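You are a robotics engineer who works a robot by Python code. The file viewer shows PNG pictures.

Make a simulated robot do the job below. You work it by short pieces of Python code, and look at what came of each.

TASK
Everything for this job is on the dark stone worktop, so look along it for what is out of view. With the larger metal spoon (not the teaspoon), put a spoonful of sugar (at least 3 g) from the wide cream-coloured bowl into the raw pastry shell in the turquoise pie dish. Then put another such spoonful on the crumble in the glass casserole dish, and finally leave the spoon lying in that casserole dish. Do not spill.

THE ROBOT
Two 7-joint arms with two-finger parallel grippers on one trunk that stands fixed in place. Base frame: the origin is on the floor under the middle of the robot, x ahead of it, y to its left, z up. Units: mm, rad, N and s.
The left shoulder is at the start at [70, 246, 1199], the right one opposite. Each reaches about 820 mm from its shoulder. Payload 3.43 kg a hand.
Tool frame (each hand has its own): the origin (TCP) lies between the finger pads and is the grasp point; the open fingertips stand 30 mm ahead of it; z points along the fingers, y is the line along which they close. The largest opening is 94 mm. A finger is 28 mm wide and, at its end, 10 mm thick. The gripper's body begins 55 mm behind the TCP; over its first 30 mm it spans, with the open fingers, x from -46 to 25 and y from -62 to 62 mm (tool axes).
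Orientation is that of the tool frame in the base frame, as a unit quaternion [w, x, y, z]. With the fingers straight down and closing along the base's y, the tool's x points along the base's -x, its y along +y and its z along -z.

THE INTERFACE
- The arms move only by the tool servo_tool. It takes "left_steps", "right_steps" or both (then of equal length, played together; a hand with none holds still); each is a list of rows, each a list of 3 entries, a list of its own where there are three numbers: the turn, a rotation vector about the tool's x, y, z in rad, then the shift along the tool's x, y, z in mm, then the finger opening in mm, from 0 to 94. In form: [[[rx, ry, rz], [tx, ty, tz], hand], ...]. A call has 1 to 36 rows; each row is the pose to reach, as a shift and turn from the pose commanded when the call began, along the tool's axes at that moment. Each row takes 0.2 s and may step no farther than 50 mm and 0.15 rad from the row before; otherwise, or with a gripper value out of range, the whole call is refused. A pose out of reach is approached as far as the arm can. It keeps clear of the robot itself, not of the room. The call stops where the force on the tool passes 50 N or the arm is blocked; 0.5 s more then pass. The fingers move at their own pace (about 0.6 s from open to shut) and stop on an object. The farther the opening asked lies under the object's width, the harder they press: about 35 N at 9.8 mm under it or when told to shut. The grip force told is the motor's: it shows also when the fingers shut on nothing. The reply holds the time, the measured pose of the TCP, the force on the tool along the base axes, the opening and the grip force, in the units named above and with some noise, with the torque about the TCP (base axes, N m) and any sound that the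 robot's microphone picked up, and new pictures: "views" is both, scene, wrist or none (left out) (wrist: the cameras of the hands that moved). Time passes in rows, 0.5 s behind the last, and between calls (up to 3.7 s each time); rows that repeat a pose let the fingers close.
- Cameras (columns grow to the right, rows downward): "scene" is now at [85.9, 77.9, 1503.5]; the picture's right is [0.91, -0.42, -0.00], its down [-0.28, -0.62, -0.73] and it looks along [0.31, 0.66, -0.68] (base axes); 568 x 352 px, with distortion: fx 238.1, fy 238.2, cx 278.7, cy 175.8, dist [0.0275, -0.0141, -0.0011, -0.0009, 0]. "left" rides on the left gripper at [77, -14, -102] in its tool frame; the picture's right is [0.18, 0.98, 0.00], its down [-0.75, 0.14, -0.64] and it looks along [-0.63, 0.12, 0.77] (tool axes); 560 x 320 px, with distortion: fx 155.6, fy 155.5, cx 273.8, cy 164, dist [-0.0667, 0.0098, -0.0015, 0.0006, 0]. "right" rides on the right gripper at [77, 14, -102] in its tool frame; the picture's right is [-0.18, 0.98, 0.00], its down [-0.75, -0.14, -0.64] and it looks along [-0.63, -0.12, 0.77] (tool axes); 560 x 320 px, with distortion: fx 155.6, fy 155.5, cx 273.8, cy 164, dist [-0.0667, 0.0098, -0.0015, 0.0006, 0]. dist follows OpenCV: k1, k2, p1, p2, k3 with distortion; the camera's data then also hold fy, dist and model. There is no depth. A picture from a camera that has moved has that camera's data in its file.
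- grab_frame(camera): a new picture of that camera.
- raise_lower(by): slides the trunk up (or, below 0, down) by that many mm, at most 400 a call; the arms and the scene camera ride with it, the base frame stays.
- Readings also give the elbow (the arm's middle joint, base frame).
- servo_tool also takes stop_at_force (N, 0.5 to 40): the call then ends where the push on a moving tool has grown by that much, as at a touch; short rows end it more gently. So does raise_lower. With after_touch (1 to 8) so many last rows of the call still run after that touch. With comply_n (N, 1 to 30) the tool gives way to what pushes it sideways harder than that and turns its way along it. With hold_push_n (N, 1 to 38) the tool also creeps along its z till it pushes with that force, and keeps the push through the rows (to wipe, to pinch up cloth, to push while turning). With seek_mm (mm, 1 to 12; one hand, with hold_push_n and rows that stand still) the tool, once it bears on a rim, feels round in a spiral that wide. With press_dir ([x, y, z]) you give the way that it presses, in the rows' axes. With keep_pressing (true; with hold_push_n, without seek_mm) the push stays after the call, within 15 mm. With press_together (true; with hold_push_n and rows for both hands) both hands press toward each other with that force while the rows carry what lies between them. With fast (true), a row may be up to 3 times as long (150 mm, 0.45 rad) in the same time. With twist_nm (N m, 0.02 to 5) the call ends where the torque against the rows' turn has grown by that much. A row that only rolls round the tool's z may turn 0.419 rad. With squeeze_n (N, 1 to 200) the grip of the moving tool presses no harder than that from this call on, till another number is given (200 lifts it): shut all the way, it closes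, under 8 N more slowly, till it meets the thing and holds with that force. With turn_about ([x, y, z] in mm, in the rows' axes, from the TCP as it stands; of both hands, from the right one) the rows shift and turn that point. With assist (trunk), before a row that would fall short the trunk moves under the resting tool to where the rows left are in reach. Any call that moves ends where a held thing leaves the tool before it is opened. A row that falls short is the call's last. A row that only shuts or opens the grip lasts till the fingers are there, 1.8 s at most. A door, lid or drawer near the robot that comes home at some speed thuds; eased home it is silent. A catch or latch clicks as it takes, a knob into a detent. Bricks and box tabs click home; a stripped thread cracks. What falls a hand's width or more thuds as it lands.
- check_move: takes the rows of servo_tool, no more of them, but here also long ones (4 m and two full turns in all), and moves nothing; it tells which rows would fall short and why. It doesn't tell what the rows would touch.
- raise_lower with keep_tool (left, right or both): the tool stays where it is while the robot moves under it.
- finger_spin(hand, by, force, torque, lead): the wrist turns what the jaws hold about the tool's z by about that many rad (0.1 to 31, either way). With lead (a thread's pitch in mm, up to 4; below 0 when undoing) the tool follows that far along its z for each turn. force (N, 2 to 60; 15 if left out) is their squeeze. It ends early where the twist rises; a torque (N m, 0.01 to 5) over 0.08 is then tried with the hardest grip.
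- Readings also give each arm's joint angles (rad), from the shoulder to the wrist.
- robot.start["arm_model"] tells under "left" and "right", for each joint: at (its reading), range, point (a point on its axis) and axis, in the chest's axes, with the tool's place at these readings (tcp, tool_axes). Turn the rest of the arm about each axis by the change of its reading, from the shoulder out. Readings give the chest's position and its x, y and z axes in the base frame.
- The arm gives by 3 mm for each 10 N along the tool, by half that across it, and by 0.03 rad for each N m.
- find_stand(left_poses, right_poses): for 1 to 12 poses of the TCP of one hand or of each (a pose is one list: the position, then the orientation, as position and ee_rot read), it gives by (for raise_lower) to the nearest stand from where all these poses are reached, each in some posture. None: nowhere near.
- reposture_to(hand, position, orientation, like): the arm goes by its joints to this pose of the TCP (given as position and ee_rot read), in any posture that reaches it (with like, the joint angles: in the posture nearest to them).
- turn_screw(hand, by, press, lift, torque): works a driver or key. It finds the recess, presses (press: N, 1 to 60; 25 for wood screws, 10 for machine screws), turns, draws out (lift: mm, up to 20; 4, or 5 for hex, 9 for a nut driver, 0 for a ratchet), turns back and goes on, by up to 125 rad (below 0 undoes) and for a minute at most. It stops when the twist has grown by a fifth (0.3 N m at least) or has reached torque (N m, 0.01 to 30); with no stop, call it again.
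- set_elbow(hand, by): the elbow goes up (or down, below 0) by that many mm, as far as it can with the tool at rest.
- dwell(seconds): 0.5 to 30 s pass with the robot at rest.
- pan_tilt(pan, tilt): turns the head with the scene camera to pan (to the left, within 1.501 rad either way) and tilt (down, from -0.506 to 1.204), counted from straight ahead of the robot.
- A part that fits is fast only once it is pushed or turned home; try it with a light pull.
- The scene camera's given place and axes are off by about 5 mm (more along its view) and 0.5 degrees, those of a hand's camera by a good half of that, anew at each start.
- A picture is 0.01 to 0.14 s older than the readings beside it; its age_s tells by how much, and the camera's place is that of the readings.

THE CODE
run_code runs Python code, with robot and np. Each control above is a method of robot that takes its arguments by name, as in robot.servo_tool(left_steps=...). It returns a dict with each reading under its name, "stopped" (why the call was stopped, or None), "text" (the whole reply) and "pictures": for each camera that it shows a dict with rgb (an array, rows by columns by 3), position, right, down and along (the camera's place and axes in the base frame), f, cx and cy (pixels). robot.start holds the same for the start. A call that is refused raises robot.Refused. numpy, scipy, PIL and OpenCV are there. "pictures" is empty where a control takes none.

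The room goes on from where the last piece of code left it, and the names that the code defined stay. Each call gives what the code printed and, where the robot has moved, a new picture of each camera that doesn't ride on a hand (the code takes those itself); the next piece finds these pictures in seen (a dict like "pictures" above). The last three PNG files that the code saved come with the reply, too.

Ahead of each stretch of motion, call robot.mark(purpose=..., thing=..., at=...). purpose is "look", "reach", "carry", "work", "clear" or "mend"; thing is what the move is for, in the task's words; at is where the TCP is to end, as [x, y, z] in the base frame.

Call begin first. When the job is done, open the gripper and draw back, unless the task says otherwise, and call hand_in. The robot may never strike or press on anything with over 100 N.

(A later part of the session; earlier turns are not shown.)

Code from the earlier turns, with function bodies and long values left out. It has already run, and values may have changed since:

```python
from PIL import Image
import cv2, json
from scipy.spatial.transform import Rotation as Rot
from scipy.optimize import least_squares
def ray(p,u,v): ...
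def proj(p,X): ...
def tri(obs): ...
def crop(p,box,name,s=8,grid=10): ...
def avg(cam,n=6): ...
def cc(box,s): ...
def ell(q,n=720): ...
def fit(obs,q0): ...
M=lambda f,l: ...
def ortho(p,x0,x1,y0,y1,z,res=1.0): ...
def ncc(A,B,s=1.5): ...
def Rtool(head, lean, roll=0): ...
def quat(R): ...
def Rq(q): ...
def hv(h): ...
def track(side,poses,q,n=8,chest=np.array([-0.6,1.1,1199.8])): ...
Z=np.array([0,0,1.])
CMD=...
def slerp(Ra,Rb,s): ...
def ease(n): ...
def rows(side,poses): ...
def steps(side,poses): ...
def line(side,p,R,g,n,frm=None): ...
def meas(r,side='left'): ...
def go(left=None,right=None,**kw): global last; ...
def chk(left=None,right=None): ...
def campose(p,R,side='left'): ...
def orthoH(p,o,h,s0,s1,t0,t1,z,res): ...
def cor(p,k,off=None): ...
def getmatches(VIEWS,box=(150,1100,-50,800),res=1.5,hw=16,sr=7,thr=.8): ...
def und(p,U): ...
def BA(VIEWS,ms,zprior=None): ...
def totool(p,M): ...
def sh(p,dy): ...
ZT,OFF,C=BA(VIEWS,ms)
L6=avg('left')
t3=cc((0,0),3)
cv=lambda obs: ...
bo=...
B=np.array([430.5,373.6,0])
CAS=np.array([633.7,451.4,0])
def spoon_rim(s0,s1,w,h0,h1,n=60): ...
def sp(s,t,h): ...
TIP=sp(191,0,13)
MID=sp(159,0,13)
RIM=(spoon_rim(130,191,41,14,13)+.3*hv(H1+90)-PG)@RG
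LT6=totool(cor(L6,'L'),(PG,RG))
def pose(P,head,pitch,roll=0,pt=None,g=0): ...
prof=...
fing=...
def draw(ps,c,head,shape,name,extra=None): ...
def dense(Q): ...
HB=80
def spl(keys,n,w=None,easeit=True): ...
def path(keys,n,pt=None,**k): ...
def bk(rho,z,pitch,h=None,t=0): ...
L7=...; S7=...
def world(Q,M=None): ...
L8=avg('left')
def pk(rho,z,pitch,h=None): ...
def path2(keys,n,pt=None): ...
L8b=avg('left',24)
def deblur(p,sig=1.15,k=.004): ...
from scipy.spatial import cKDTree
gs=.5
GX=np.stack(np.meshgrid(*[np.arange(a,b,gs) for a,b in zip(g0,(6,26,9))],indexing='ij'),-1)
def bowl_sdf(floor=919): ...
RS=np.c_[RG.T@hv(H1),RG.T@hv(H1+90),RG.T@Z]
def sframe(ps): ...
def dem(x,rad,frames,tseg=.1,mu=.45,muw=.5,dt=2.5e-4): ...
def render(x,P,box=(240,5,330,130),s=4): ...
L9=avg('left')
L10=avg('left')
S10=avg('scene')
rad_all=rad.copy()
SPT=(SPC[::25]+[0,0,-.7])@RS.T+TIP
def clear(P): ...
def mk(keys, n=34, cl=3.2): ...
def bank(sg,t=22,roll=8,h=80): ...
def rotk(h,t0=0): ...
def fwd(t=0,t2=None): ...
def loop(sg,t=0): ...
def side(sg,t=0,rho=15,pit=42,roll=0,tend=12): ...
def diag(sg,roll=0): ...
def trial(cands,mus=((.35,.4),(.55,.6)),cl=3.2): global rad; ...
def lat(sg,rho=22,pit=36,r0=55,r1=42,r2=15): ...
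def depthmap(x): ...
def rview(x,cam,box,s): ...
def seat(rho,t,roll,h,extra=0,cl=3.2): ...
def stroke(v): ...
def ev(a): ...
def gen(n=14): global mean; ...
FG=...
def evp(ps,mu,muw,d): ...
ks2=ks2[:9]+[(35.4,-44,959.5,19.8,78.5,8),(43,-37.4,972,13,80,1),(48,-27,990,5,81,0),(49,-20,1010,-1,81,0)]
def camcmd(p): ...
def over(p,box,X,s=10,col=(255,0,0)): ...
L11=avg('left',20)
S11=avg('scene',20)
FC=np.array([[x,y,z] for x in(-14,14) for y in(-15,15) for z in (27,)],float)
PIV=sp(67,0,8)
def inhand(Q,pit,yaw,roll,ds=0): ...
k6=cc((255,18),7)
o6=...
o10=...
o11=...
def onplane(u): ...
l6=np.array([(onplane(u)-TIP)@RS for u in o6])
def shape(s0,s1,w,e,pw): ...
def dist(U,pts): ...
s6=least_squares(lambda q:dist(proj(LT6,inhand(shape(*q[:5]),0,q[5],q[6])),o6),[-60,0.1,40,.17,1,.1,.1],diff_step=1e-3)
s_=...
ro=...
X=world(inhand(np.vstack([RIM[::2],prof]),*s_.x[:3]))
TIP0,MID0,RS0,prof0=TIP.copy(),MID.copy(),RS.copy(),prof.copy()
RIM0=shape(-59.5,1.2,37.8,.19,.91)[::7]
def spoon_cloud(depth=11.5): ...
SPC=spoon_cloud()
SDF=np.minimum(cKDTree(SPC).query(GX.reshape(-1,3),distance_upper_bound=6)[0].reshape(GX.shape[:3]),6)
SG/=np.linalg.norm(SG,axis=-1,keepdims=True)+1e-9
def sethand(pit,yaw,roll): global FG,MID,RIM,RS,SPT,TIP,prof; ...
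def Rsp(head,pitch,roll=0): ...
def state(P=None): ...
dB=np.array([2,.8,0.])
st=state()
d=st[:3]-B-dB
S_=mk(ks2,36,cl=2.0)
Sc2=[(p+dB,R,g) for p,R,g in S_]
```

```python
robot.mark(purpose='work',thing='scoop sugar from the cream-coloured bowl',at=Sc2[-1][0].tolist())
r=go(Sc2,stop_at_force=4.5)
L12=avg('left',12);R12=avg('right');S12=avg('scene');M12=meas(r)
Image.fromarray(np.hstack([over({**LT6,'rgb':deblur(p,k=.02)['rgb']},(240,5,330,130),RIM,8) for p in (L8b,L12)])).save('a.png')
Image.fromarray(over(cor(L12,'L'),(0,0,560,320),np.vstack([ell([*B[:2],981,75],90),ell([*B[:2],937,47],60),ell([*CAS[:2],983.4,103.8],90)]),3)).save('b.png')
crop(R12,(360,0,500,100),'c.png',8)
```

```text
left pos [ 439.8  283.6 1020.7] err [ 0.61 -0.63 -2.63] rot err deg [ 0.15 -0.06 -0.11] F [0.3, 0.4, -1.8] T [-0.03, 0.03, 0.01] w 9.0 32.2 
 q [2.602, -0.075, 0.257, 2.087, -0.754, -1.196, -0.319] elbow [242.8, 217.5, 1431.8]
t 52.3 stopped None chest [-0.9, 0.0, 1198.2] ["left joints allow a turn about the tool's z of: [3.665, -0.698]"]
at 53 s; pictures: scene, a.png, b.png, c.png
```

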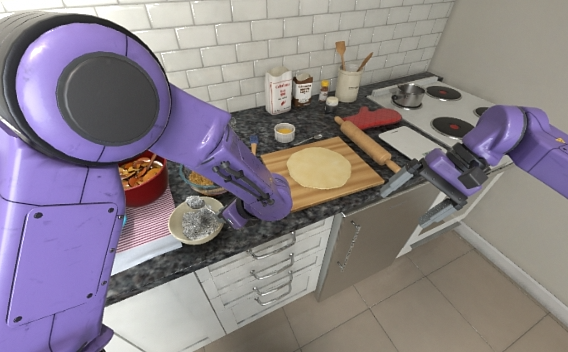

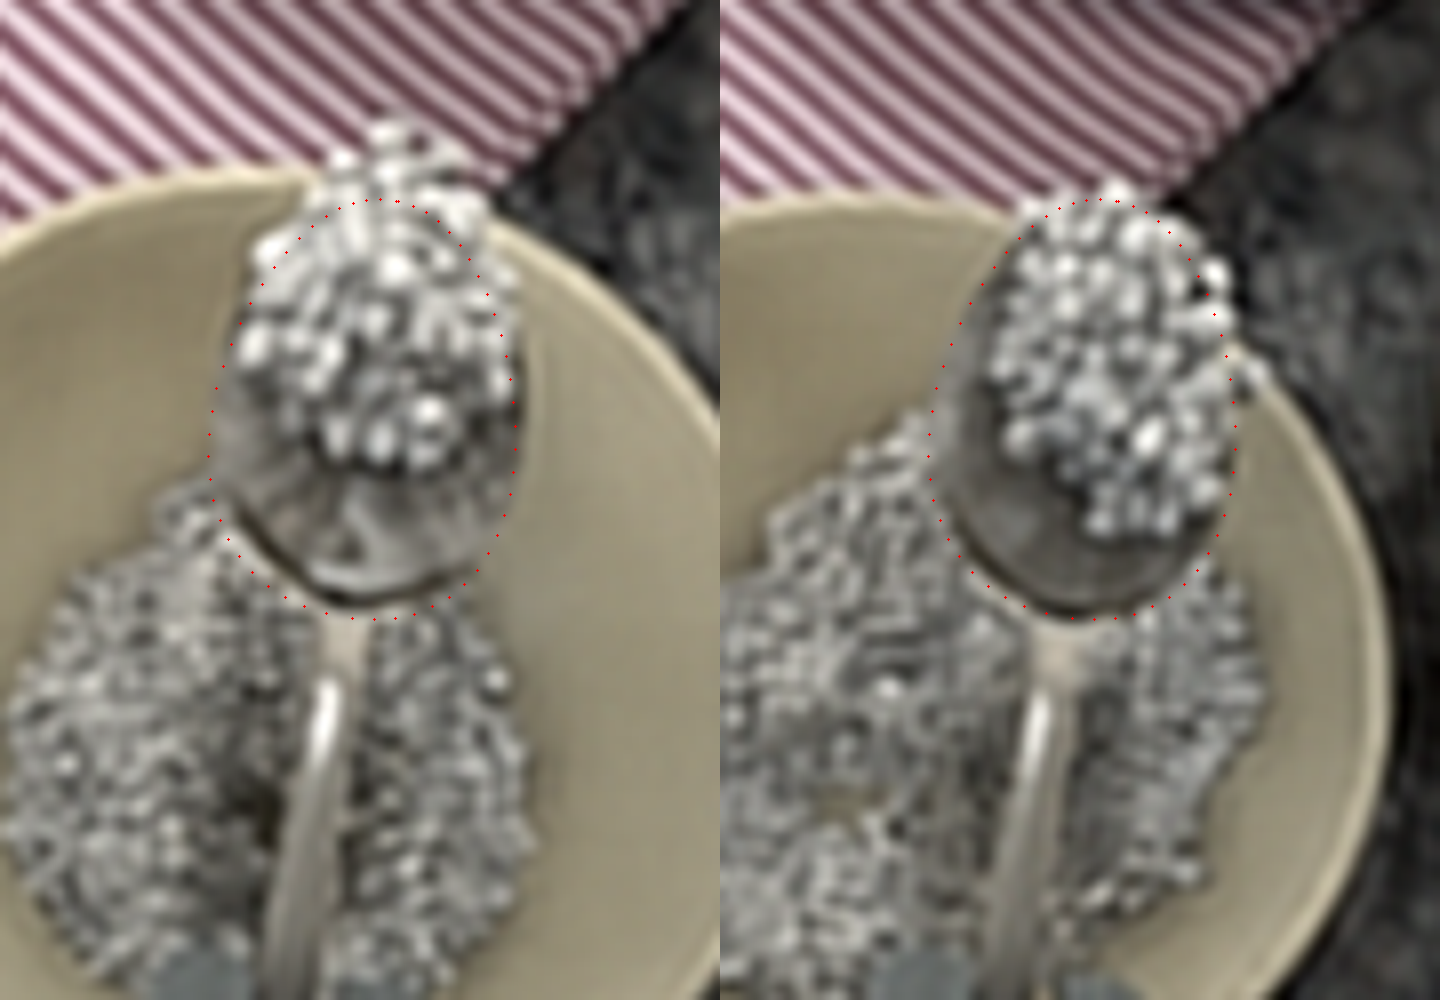

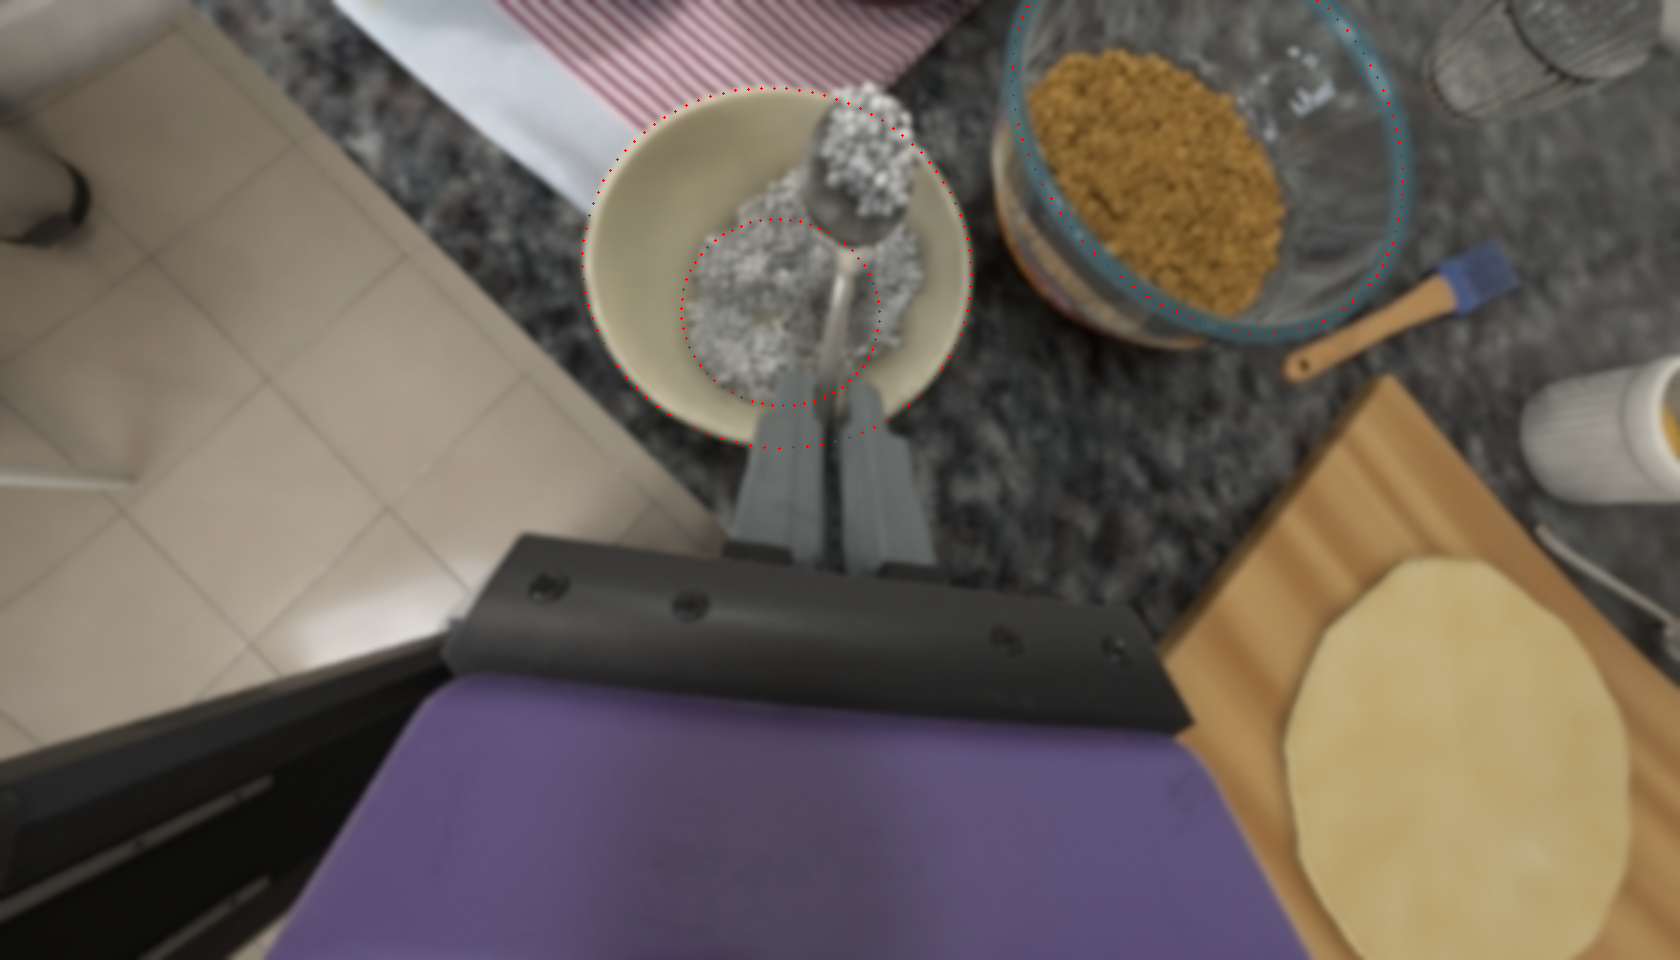

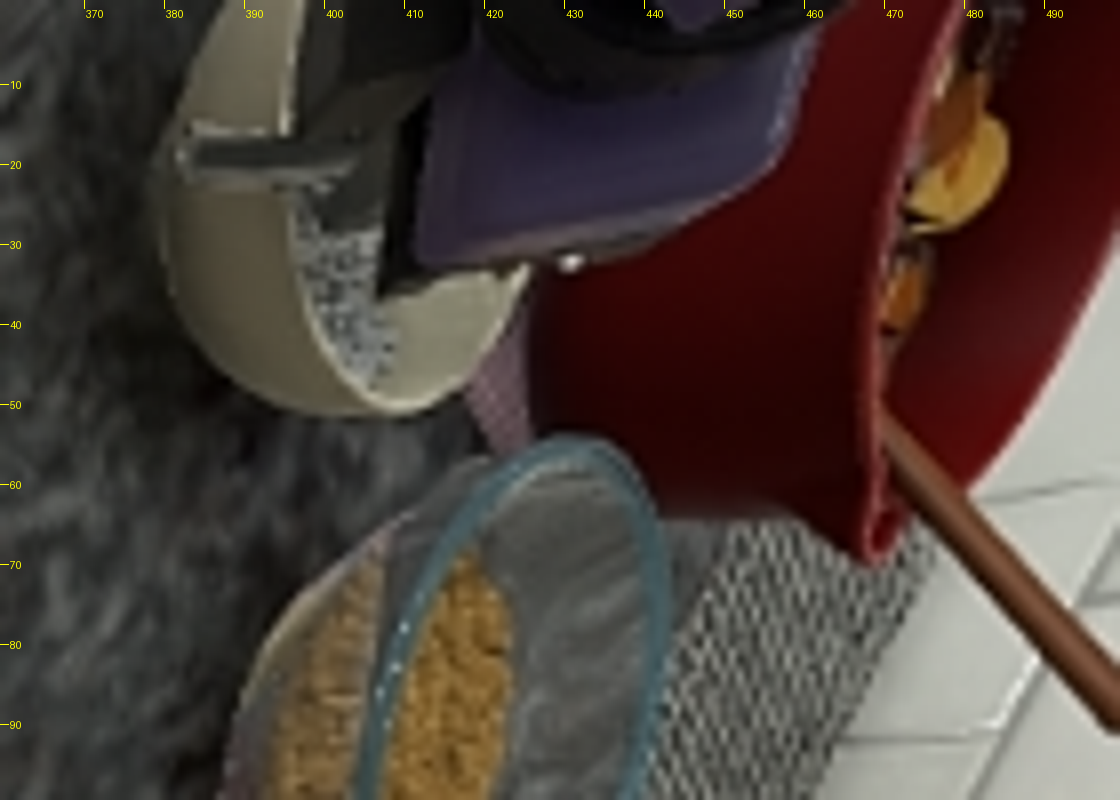

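```python
ims=[over({**LT6,'rgb':deblur(L12,k=.02)['rgb']},(240,5,330,130),RIM,4)];rad=rad_all
for depth,mu,muw in((11.5,.35,.4),(7.5,.35,.4),(7.5,.55,.6)):
    SDF=np.minimum(cKDTree(spoon_cloud(depth)).query(GX.reshape(-1,3),distance_upper_bound=6)[0].reshape(GX.shape[:3]),6);SG=np.stack(np.gradient(SDF,gs),-1);SG/=np.linalg.norm(SG,axis=-1,keepdims=True)+1e-9
    m_,x=evp(S_,mu,muw,np.zeros(3));print(depth,mu,m_);ims.append(render(x,S_[-1]))
Image.fromarray(np.hstack(ims)).save('a.png')
Image.fromarray(over(cor(S12,'S'),(175,185,220,225),world(RIM),20)).save('b.png')
for dx,dy in[(0,0),(15,35),(-30,30),(30,0),(0,-30),(20,55)]:
    bx=(CAS[0]+dx-15,CAS[0]+dx+15,CAS[1]+dy-15,CAS[1]+dy+15)
    print(dx,dy,[max((round(float(ncc(ortho(pa,*bx,z,.5),ortho(pb,*bx,z,.5),2)),2),float(z)) for z in np.arange(930,960,.5)) for pa,pb in((C['L2'],cor(L12,'L')),(C['L2'],C['S0']),(cor(L8,'L'),C['R0']))])
```

```text
11.5 0.35 6.1
7.5 0.35 5.3
7.5 0.55 6.5
0 0 [(0.74, 943.0), (0.67, 941.0), (0.63, 943.5)]
15 35 [(0.74, 942.5), (0.5, 940.5), (0.56, 943.0)]
-30 30 [(0.76, 943.0), (0.68, 940.0), (0.6, 944.5)]
30 0 [(0.77, 941.5), (0.68, 939.0), (0.53, 944.0)]
0 -30 [(0.57, 943.5), (0.47, 943.5), (0.43, 945.5)]
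20 55 [(0.76, 943.0), (0.37, 939.5), (0.46, 941.5)]
at 53 s; pictures: a.png, b.png
```

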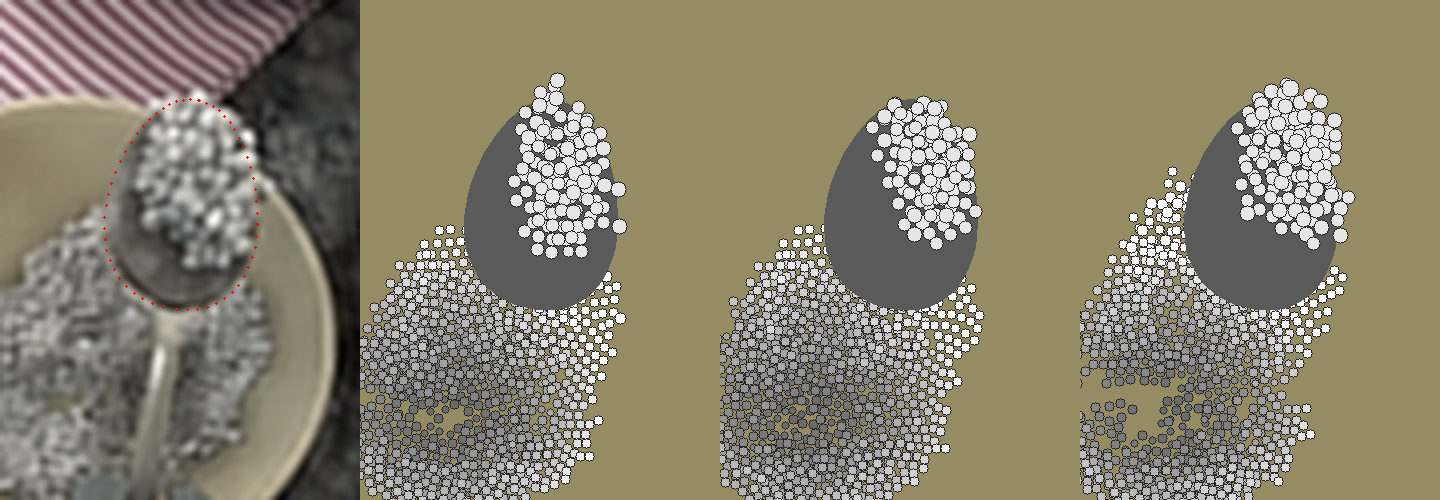

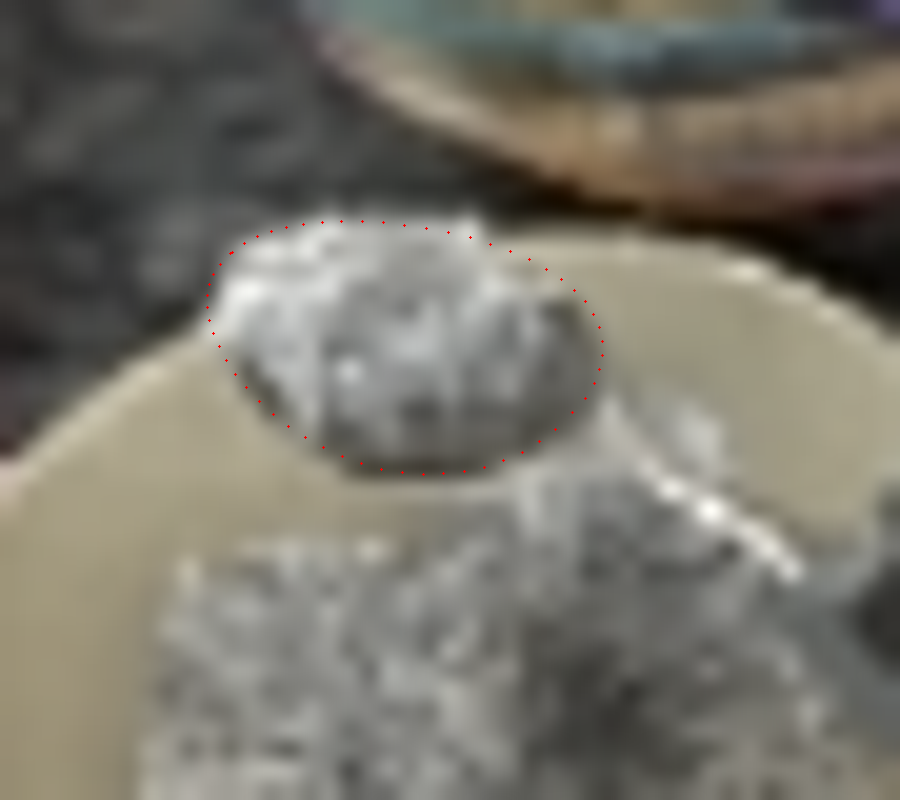

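```python
WS,e_r=tri([(C['S1'],523/3-.5,363/3-.5),(C['S0'],1122/3-.5,359/3-.5),(C['R2'],1508/3-.5,272/3-.5)]);print(WS,e_r)
WS2,e_r=tri([(cor(S7,'S'),1040/7-.5,150+130/7-.5),(cor(L9,'L'),1400/3,523/3)]);print(WS2,e_r)
WL=np.linspace(WS,WS2,20)
def ck(rho,z,pitch,h,roll=0,t=0,h0=None):
    h0=HC if h0 is None else h0;return [*(CAS+rho*hv(h0)+t*hv(h0+90)+z*Z),h,pitch,roll]
BODY=np.array([[x,y,z] for x in(-46,25) for y in(-62,0,62) for z in(-55,-110)],float)
def casclear(P):
    W=world(np.vstack([FG,SPT,BODY]),P)-CAS;return np.hypot(np.hypot(W[:,0],W[:,1])-104,W[:,2]-983).min()-3.5,W[:,2].min()
st=state()
for HC,pf,rf,t in[(45,72,0,0),(55,72,0,0),(45,66,25,4),(55,66,25,4),(60,40,-85,-5)]:
    Cy2=path2([st,st+[5,0,10,-1,-2,-4],[540,425,1028,(81+HC)/2,-3,-4],ck(-12,1020,0,HC)],26)
    Pr2=path2([ck(-12,1020,0,HC),ck(-12,992,13,HC),ck(-14,968,31,HC,0),ck(-19,963,(31+pf)/2,HC,rf/2,t/2),ck(-30,963,pf,HC,rf,t)],22)
    cam=np.array([world([80,-14,-110],P)[0] for P in Cy2+Pr2])
    print(HC,pf,rf,'cam-wood',np.linalg.norm(cam[:,None]-WL,axis=2).min().round(),'rim',np.min([casclear(P) for P in Cy2+Pr2],0),'wrist',np.linalg.norm(world([0,0,-190],Pr2[-1])[0]-[70,246,1199]).round())
    chk(Cy2[1::2]+Pr2)
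```

```text
[ 667.9   589.04 1103.54] [array([ 0.1, -0.3]), array([-0. , -0.1]), array([-0.4, -0.2])]
[535.63 625.39 996.64] [array([-0.3, -0.7]), array([-2.5,  0.6])]
45 72 0 cam-wood 101.0 rim [ 26.29 961.77] wrist 634.0
L steps (np.float64(14.409147922782104), 0.10100677021730972) 35
every row is in reach
55 72 0 cam-wood 95.0 rim [ 26.29 961.77] wrist 632.0
L steps (np.float64(16.00151702083287), 0.1010067702173096) 35
every row is in reach
45 66 25 cam-wood 162.0 rim [ 26.49 961.59] wrist 620.0
L steps (np.float64(14.409147922782104), 0.11325588624899194) 35
every row is in reach
55 66 25 cam-wood 153.0 rim [ 26.49 961.59] wrist 631.0
L steps (np.float64(16.00151702083287), 0.11325588624899184) 35
every row is in reach
60 40 -85 cam-wood 213.0 rim [ 21.14 958.41] wrist 339.0
L steps (np.float64(17.702438129840594), 0.22177374112492124) 35
every row is in reach
at 53 s; pictures: scene
```

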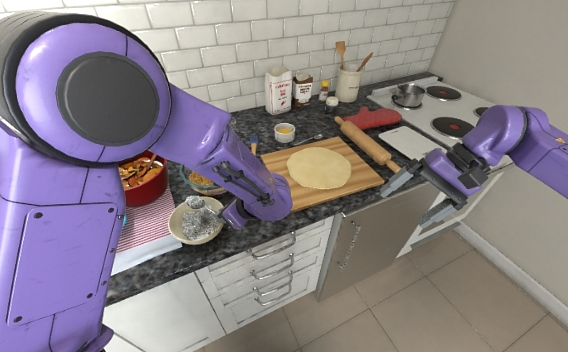

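```python
HC,pf,rf=55,70,12
Cy2=path2([st,st+[5,0,10,-1,-2,-4],[540,425,1028,(81+HC)/2,-3,-4],ck(-12,1020,0,HC)],26)
Pr2=path2([ck(-12,1020,0,HC),ck(-12,992,13,HC),ck(-14,968,31,HC,0),ck(-19,962,50,HC,rf/2),ck(-32,962,pf,HC,rf)],22)
chk(Cy2[1::2]+Pr2)
robot.mark(purpose='carry',thing='spoonful of sugar to the crumble in the glass casserole dish',at=Cy2[-1][0].tolist())
r=go(Cy2)
L13=avg('left');R13=avg('right');S13=avg('scene');M13=meas(r)
Image.fromarray(np.hstack([over({**LT6,'rgb':p['rgb']},(240,5,330,100),RIM,8) for p in (L12,L13)])).save('a.png')
Image.fromarray(over(camcmd(L13),(0,0,560,320),np.vstack([ell([*CAS[:2],983.4,103.8],90),ell([*CAS[:2],942,85],60)]),3)).save('b.png')
```

```text
L steps (np.float64(16.00151702083287), 0.10326321791090105) 35
left hand would fall short: row 34, 35 (row 34: the arm is stretched; short by 3.0 mm and 0.035 rad; no clear posture reaches the last pose from here; it does with the tool turned by [0.349, -0.384, -0.035] rad about the base axes; with assist the robot looks for a place from which the rows are in reach)
left pos [ 549.3  330.  1035.4] err [ 0.83  0.09 -0.31] rot err deg [ 0.2  -0.04 -0.06] F [1.5, -0.5, -0.3] T [-0.04, 0.01, -0.02] w 8.9 32.7 
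 q [2.536, 0.143, 0.162, 1.922, -1.234, -0.976, -0.721] elbow [259.0, 284.4, 1418.1]
t 58.4 stopped None chest [0.5, 0.6, 1199.1] ["left joints allow a turn about the tool's z of: [2.269, -2.269]"]
at 58 s; pictures: scene, a.png, b.png
```

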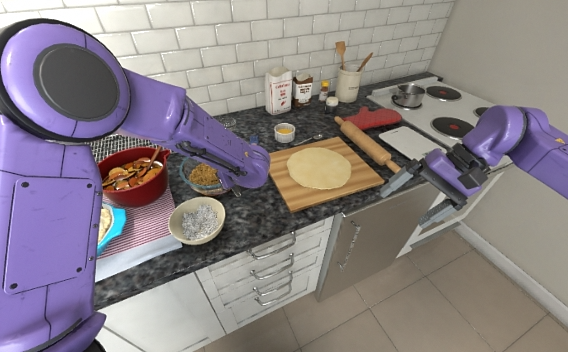

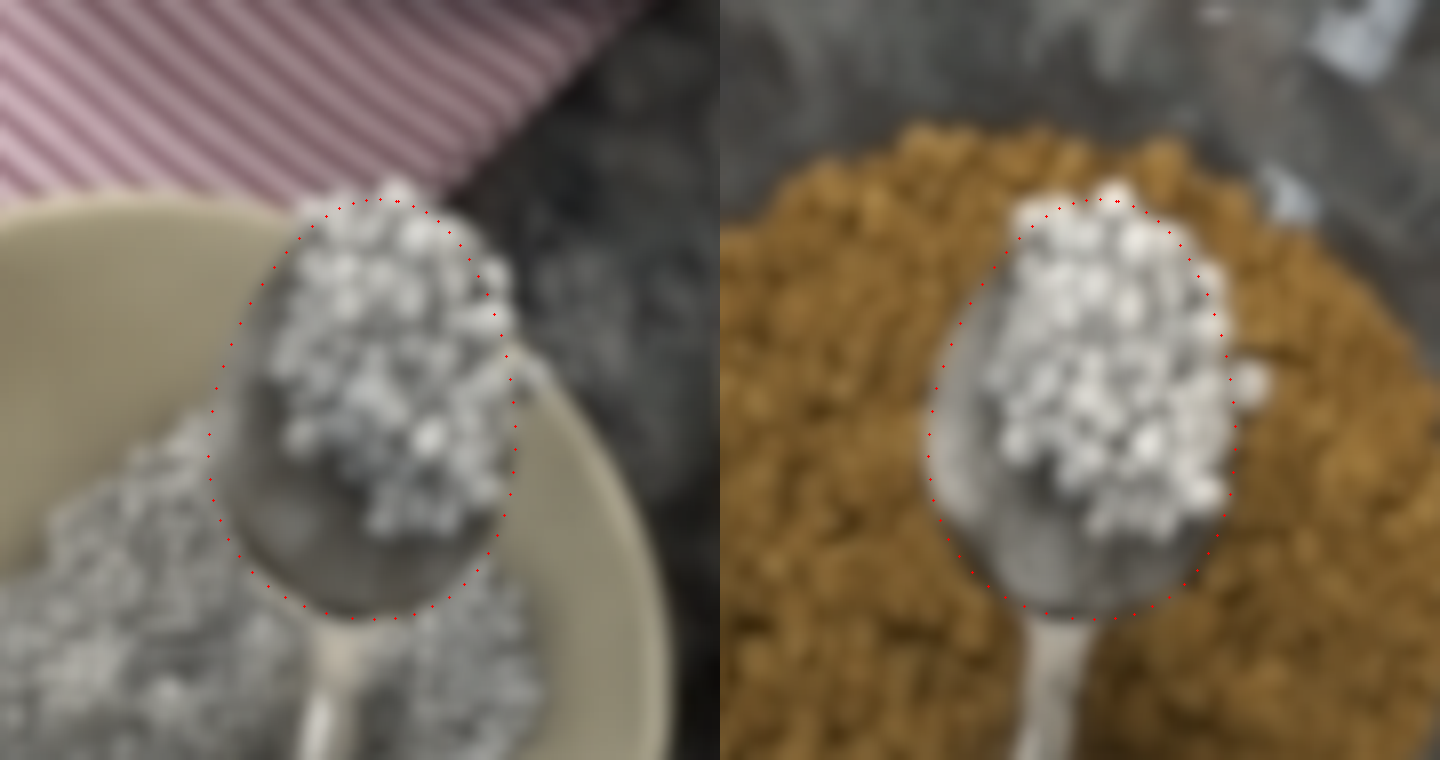

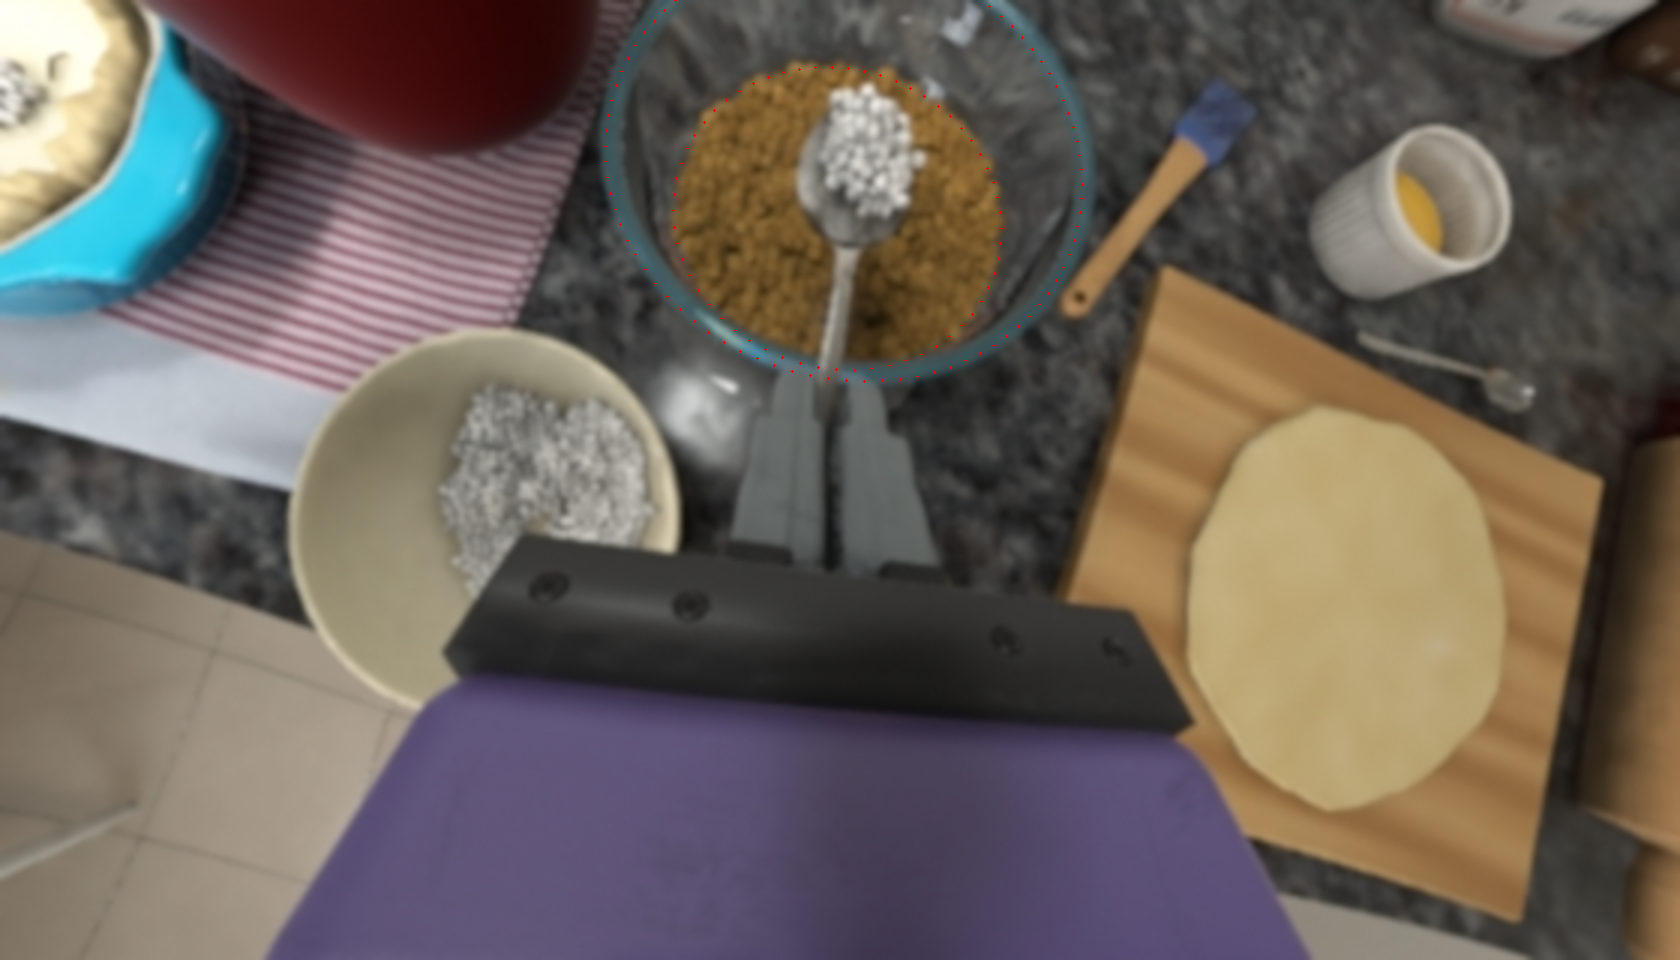

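```python
Pr2=path2([ck(-12,1020,0,HC),ck(-12,992,13,HC),ck(-16,968,31,HC),ck(-25,962,50,HC),ck(-44,962,70,HC)],22)
print(np.min([casclear(P) for P in Pr2],0));chk(Pr2)
if 'every row is in reach' in robot.check_move(left_steps=rows('left',Pr2))['text']:
    robot.mark(purpose='work',thing='pour the sugar on the crumble',at=Pr2[-1][0].tolist())
    r=go(Pr2)
    L14=avg('left');R14=avg('right');S14=avg('scene');M14=meas(r)
    Image.fromarray(over(camcmd(L14),(0,0,560,320),np.vstack([ell([*CAS[:2],983.4,103.8],90),world(RIM)]),3)).save('b.png')
    X=world(np.vstack([RIM[::2],prof]))
    Image.fromarray(np.hstack([over(cor(R14,'R'),(380,45,460,135),X,8),over(cor(S14,'S'),(170,115,260,205),X,8)])).save('a.png')
```

```text
[ 26.32 960.76]
L steps (np.float64(10.290216955281501), 0.09896452671903891) 22
every row is in reach
left pos [ 590.3  388.4 1096.1] err [ 0.24 -0.92  0.55] rot err deg [ 0.35 -0.26 -0.13] F [-0.5, -1.2, -0.3] T [-0.03, 0.01, -0.01] w 8.6 32.3 
 q [1.998, 0.559, 0.578, 0.651, 0.351, -2.231, -1.548] elbow [312.2, 389.2, 1279.0]
t 63.1 stopped None chest [0.6, 0.7, 1199.1] ["left joints allow a turn about the tool's z of: [2.094, -4.712]"]
at 63 s; pictures: scene, b.png, a.png
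```

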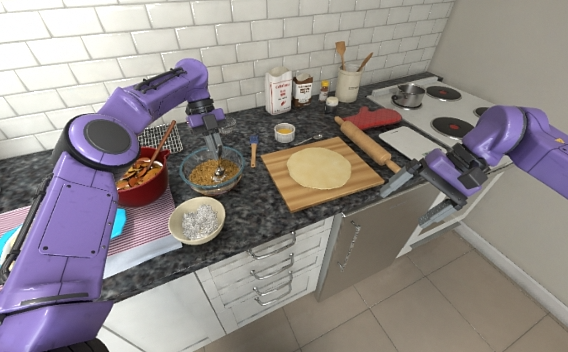

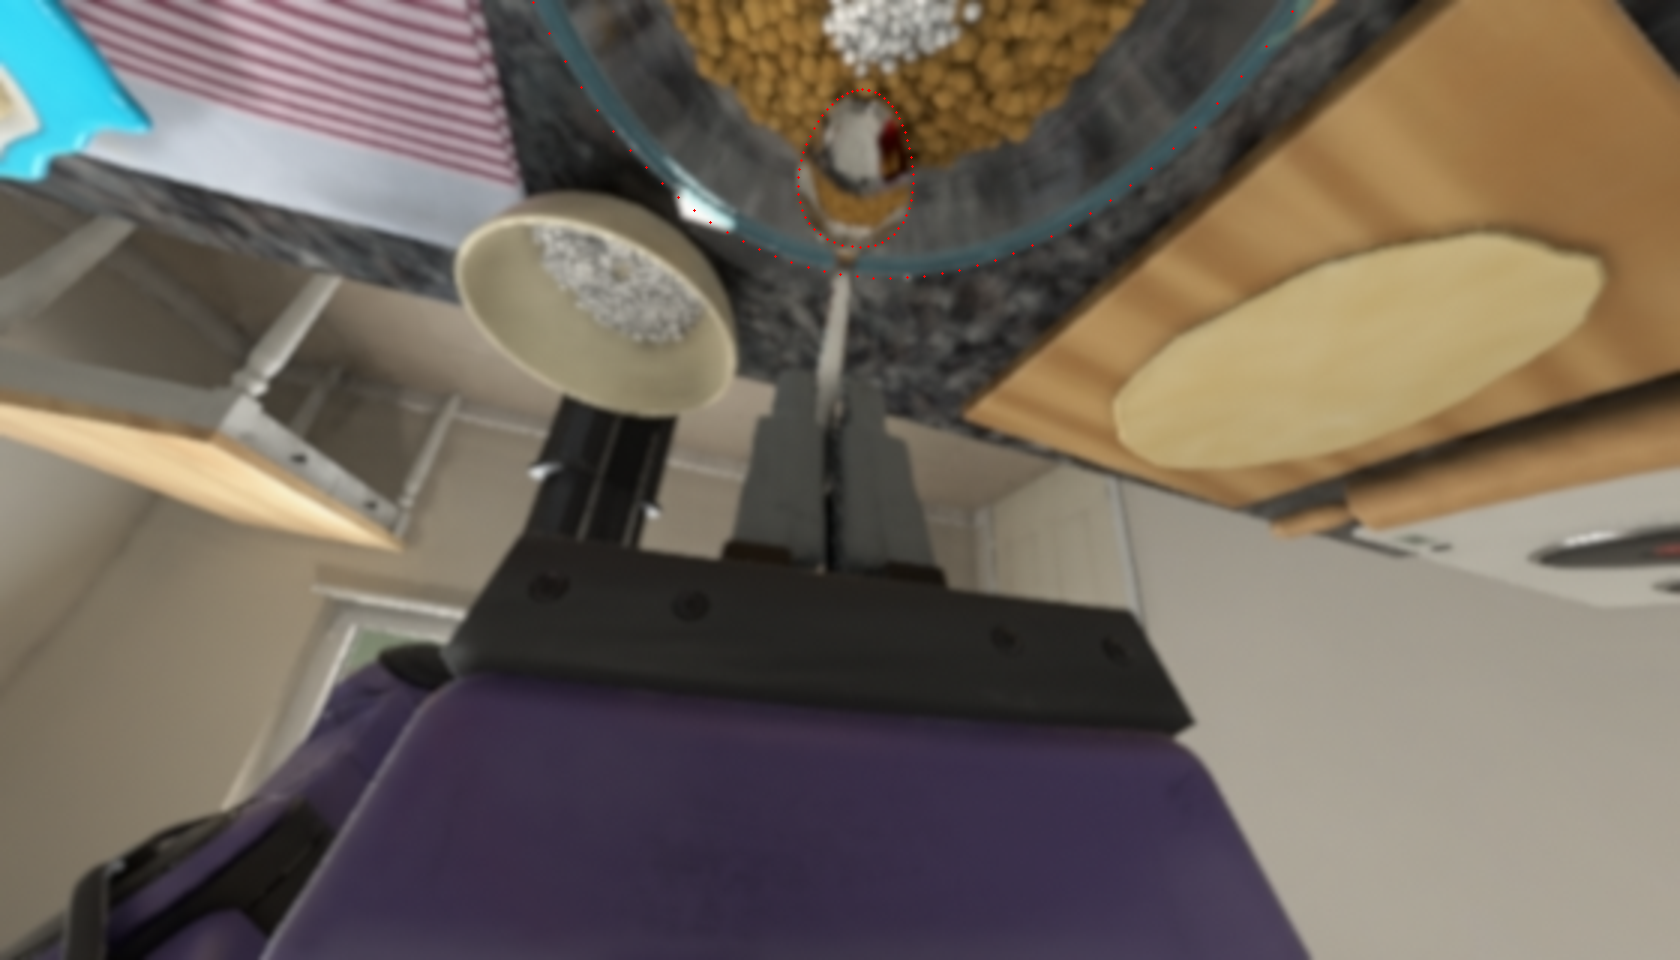

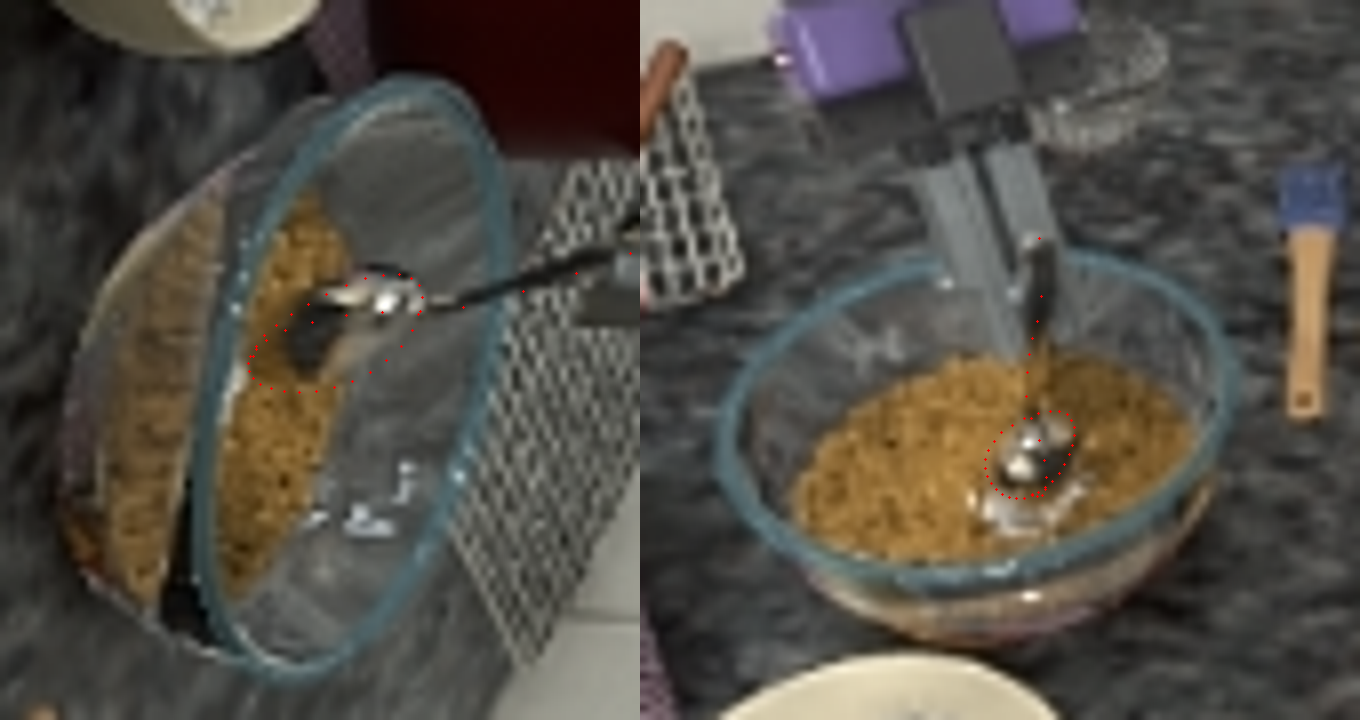

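```python
sethand(2.4,.3,-2)
def lie(x):
    W=world(dense(prof),pose(CAS+66*hv(HC)+x[0]*Z,HC,x[1]))-CAS;rho=W@hv(HC)
    return [W[:,2].min()-942,np.interp(-104,rho[::-1],W[::-1,2])-986.5]
zl,pl=least_squares(lie,[946,17],diff_step=1e-4).x;print(zl,pl)
st=state()
Ly=path2([st,ck(-15,972,52,HC),ck(35,972,28,HC),ck(62,961,pl+1.5,HC),ck(66,zl+4,pl,HC)],17)
print([tuple(np.round(casclear(P),1).tolist()) for P in Ly]);chk(Ly)
robot.mark(purpose='carry',thing='larger metal spoon into the glass casserole dish',at=(Ly[-1][0]-4*Z).tolist())
if 'every row is in reach' in robot.check_move(left_steps=rows('left',Ly))['text']:
    r=go(Ly)
    L15=avg('left');R15=avg('right');S15=avg('scene');M15=meas(r)
    Image.fromarray(over(camcmd(L15),(0,0,560,320),np.vstack([ell([*CAS[:2],983.4,103.8],90),world(RIM)]),3)).save('b.png')
    X=world(np.vstack([RIM[::2],prof]))
    Image.fromarray(np.hstack([over(cor(R15,'R'),(380,45,460,135),X,8),over(cor(S15,'S'),(170,115,260,205),X,8)])).save('a.png')
```

```text
946.687281714836 17.450663922009
[(33.9, 961.0), (35.5, 962.3), (38.2, 964.3), (42.0, 966.9), (46.6, 969.3), (51.7, 970.7), (57.2, 970.7), (59.6, 970.6), (50.0, 970.5), (41.6, 970.4), (36.0, 970.0), (33.2, 967.3), (24.8, 962.5), (17.2, 957.5), (10.5, 952.2), (5.4, 947.8), (3.7, 946.3)]
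L steps (np.float64(12.06795807739828), 0.094276909404994) 17
every row is in reach
left pos [ 599.9  401.5 1005.5] err [ 0.46 -1.21 -1.05] rot err deg [ 0.17 -0.02  0.06] F [-0.7, 0.1, -0.8] T [-0.02, 0.02, -0.02] w 8.6 31.6 
 q [2.346, 0.457, 0.199, 1.534, -0.955, -0.972, -1.337] elbow [280.0, 367.6, 1361.8]
t 66.8 stopped None chest [0.7, 0.7, 1198.7] ["left joints allow a turn about the tool's z of: [1.745, -5.236]"]
at 68 s; pictures: scene, b.png, a.png
```

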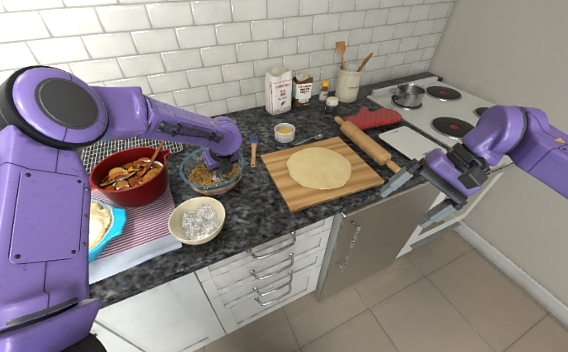

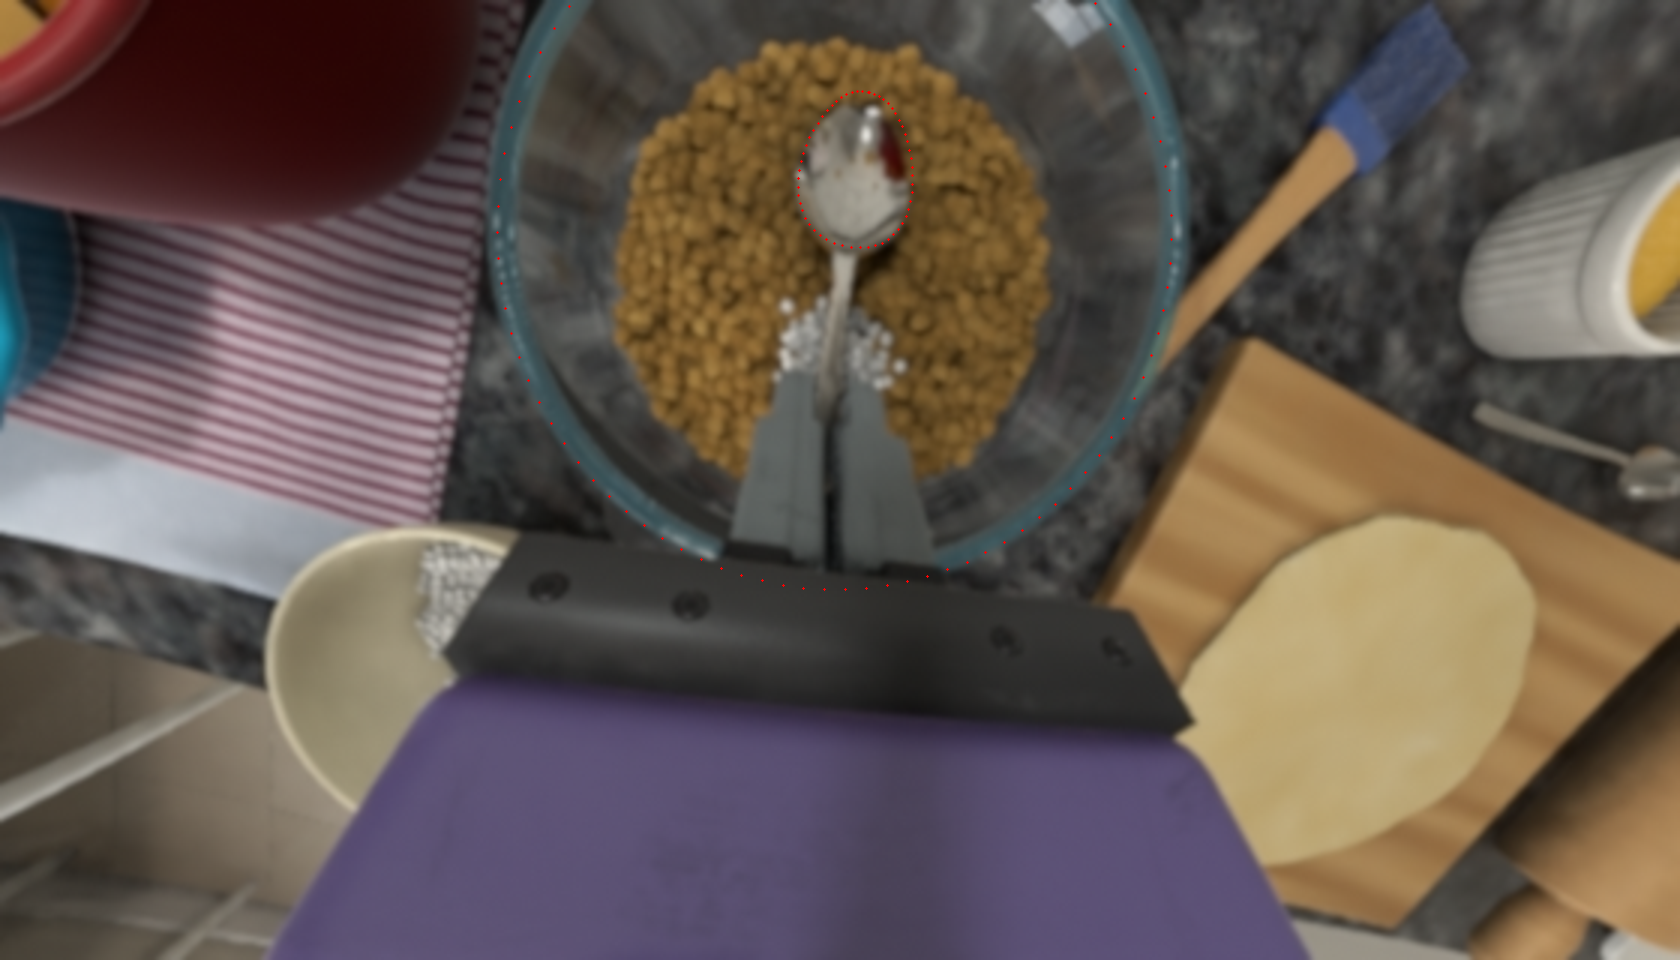

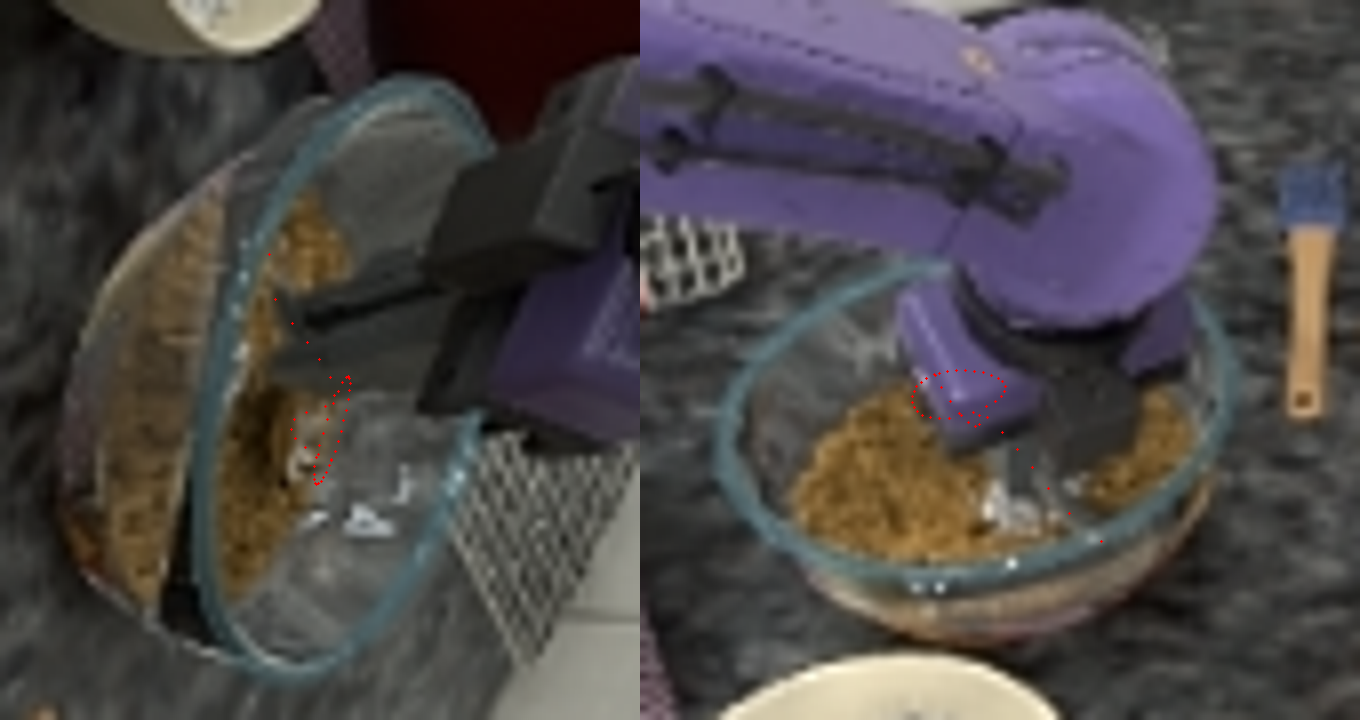

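```python
sethand(3.5,.3,-2);st=state();print(st)
Dn=[pose(st[:3]-.6*i*Z,st[3],st[4]-.15*i,st[5]) for i in range(1,9)]
r=go(Dn,stop_at_force=2)
L16=avg('left');R16=avg('right');S16=avg('scene')
print(state())
Image.fromarray(np.hstack([over({**LT6,'rgb':p['rgb']},(240,5,330,130),RIM,8) for p in (L15,L16)])).save('a.png')
```

```text
[671.12 504.98 948.39  55.04  18.55   0.01]
left pos [ 599.4  400.8 1001.4] err [ 0.65 -0.93  2.28] rot err deg [-0.26  0.2  -0.18] F [-0.2, -0.5, 0.2] T [0.02, -0.02, -0.02] w 8.6 32.1 
 q [2.34, 0.443, 0.19, 1.541, -0.976, -0.955, -1.318] elbow [280.6, 365.1, 1362.3]
t 69.4 stopped stopped in row 7 (left hand): the force on the tool changed by as much as was asked; the commanded pose now lies on the row's line, as far along as the tool got chest [0.5, 0.6, 1198.7] ["left joints allow a turn about the tool's z of: [1.745, -5.236]", "stopped in row 7 (left hand): the force on the tool changed by as much as was asked; the commanded pose now lies on the row's line, as far along as the tool got"]
[671.9  503.56 945.15  54.86  17.68   0.02]
at 71 s; pictures: scene, a.png
```

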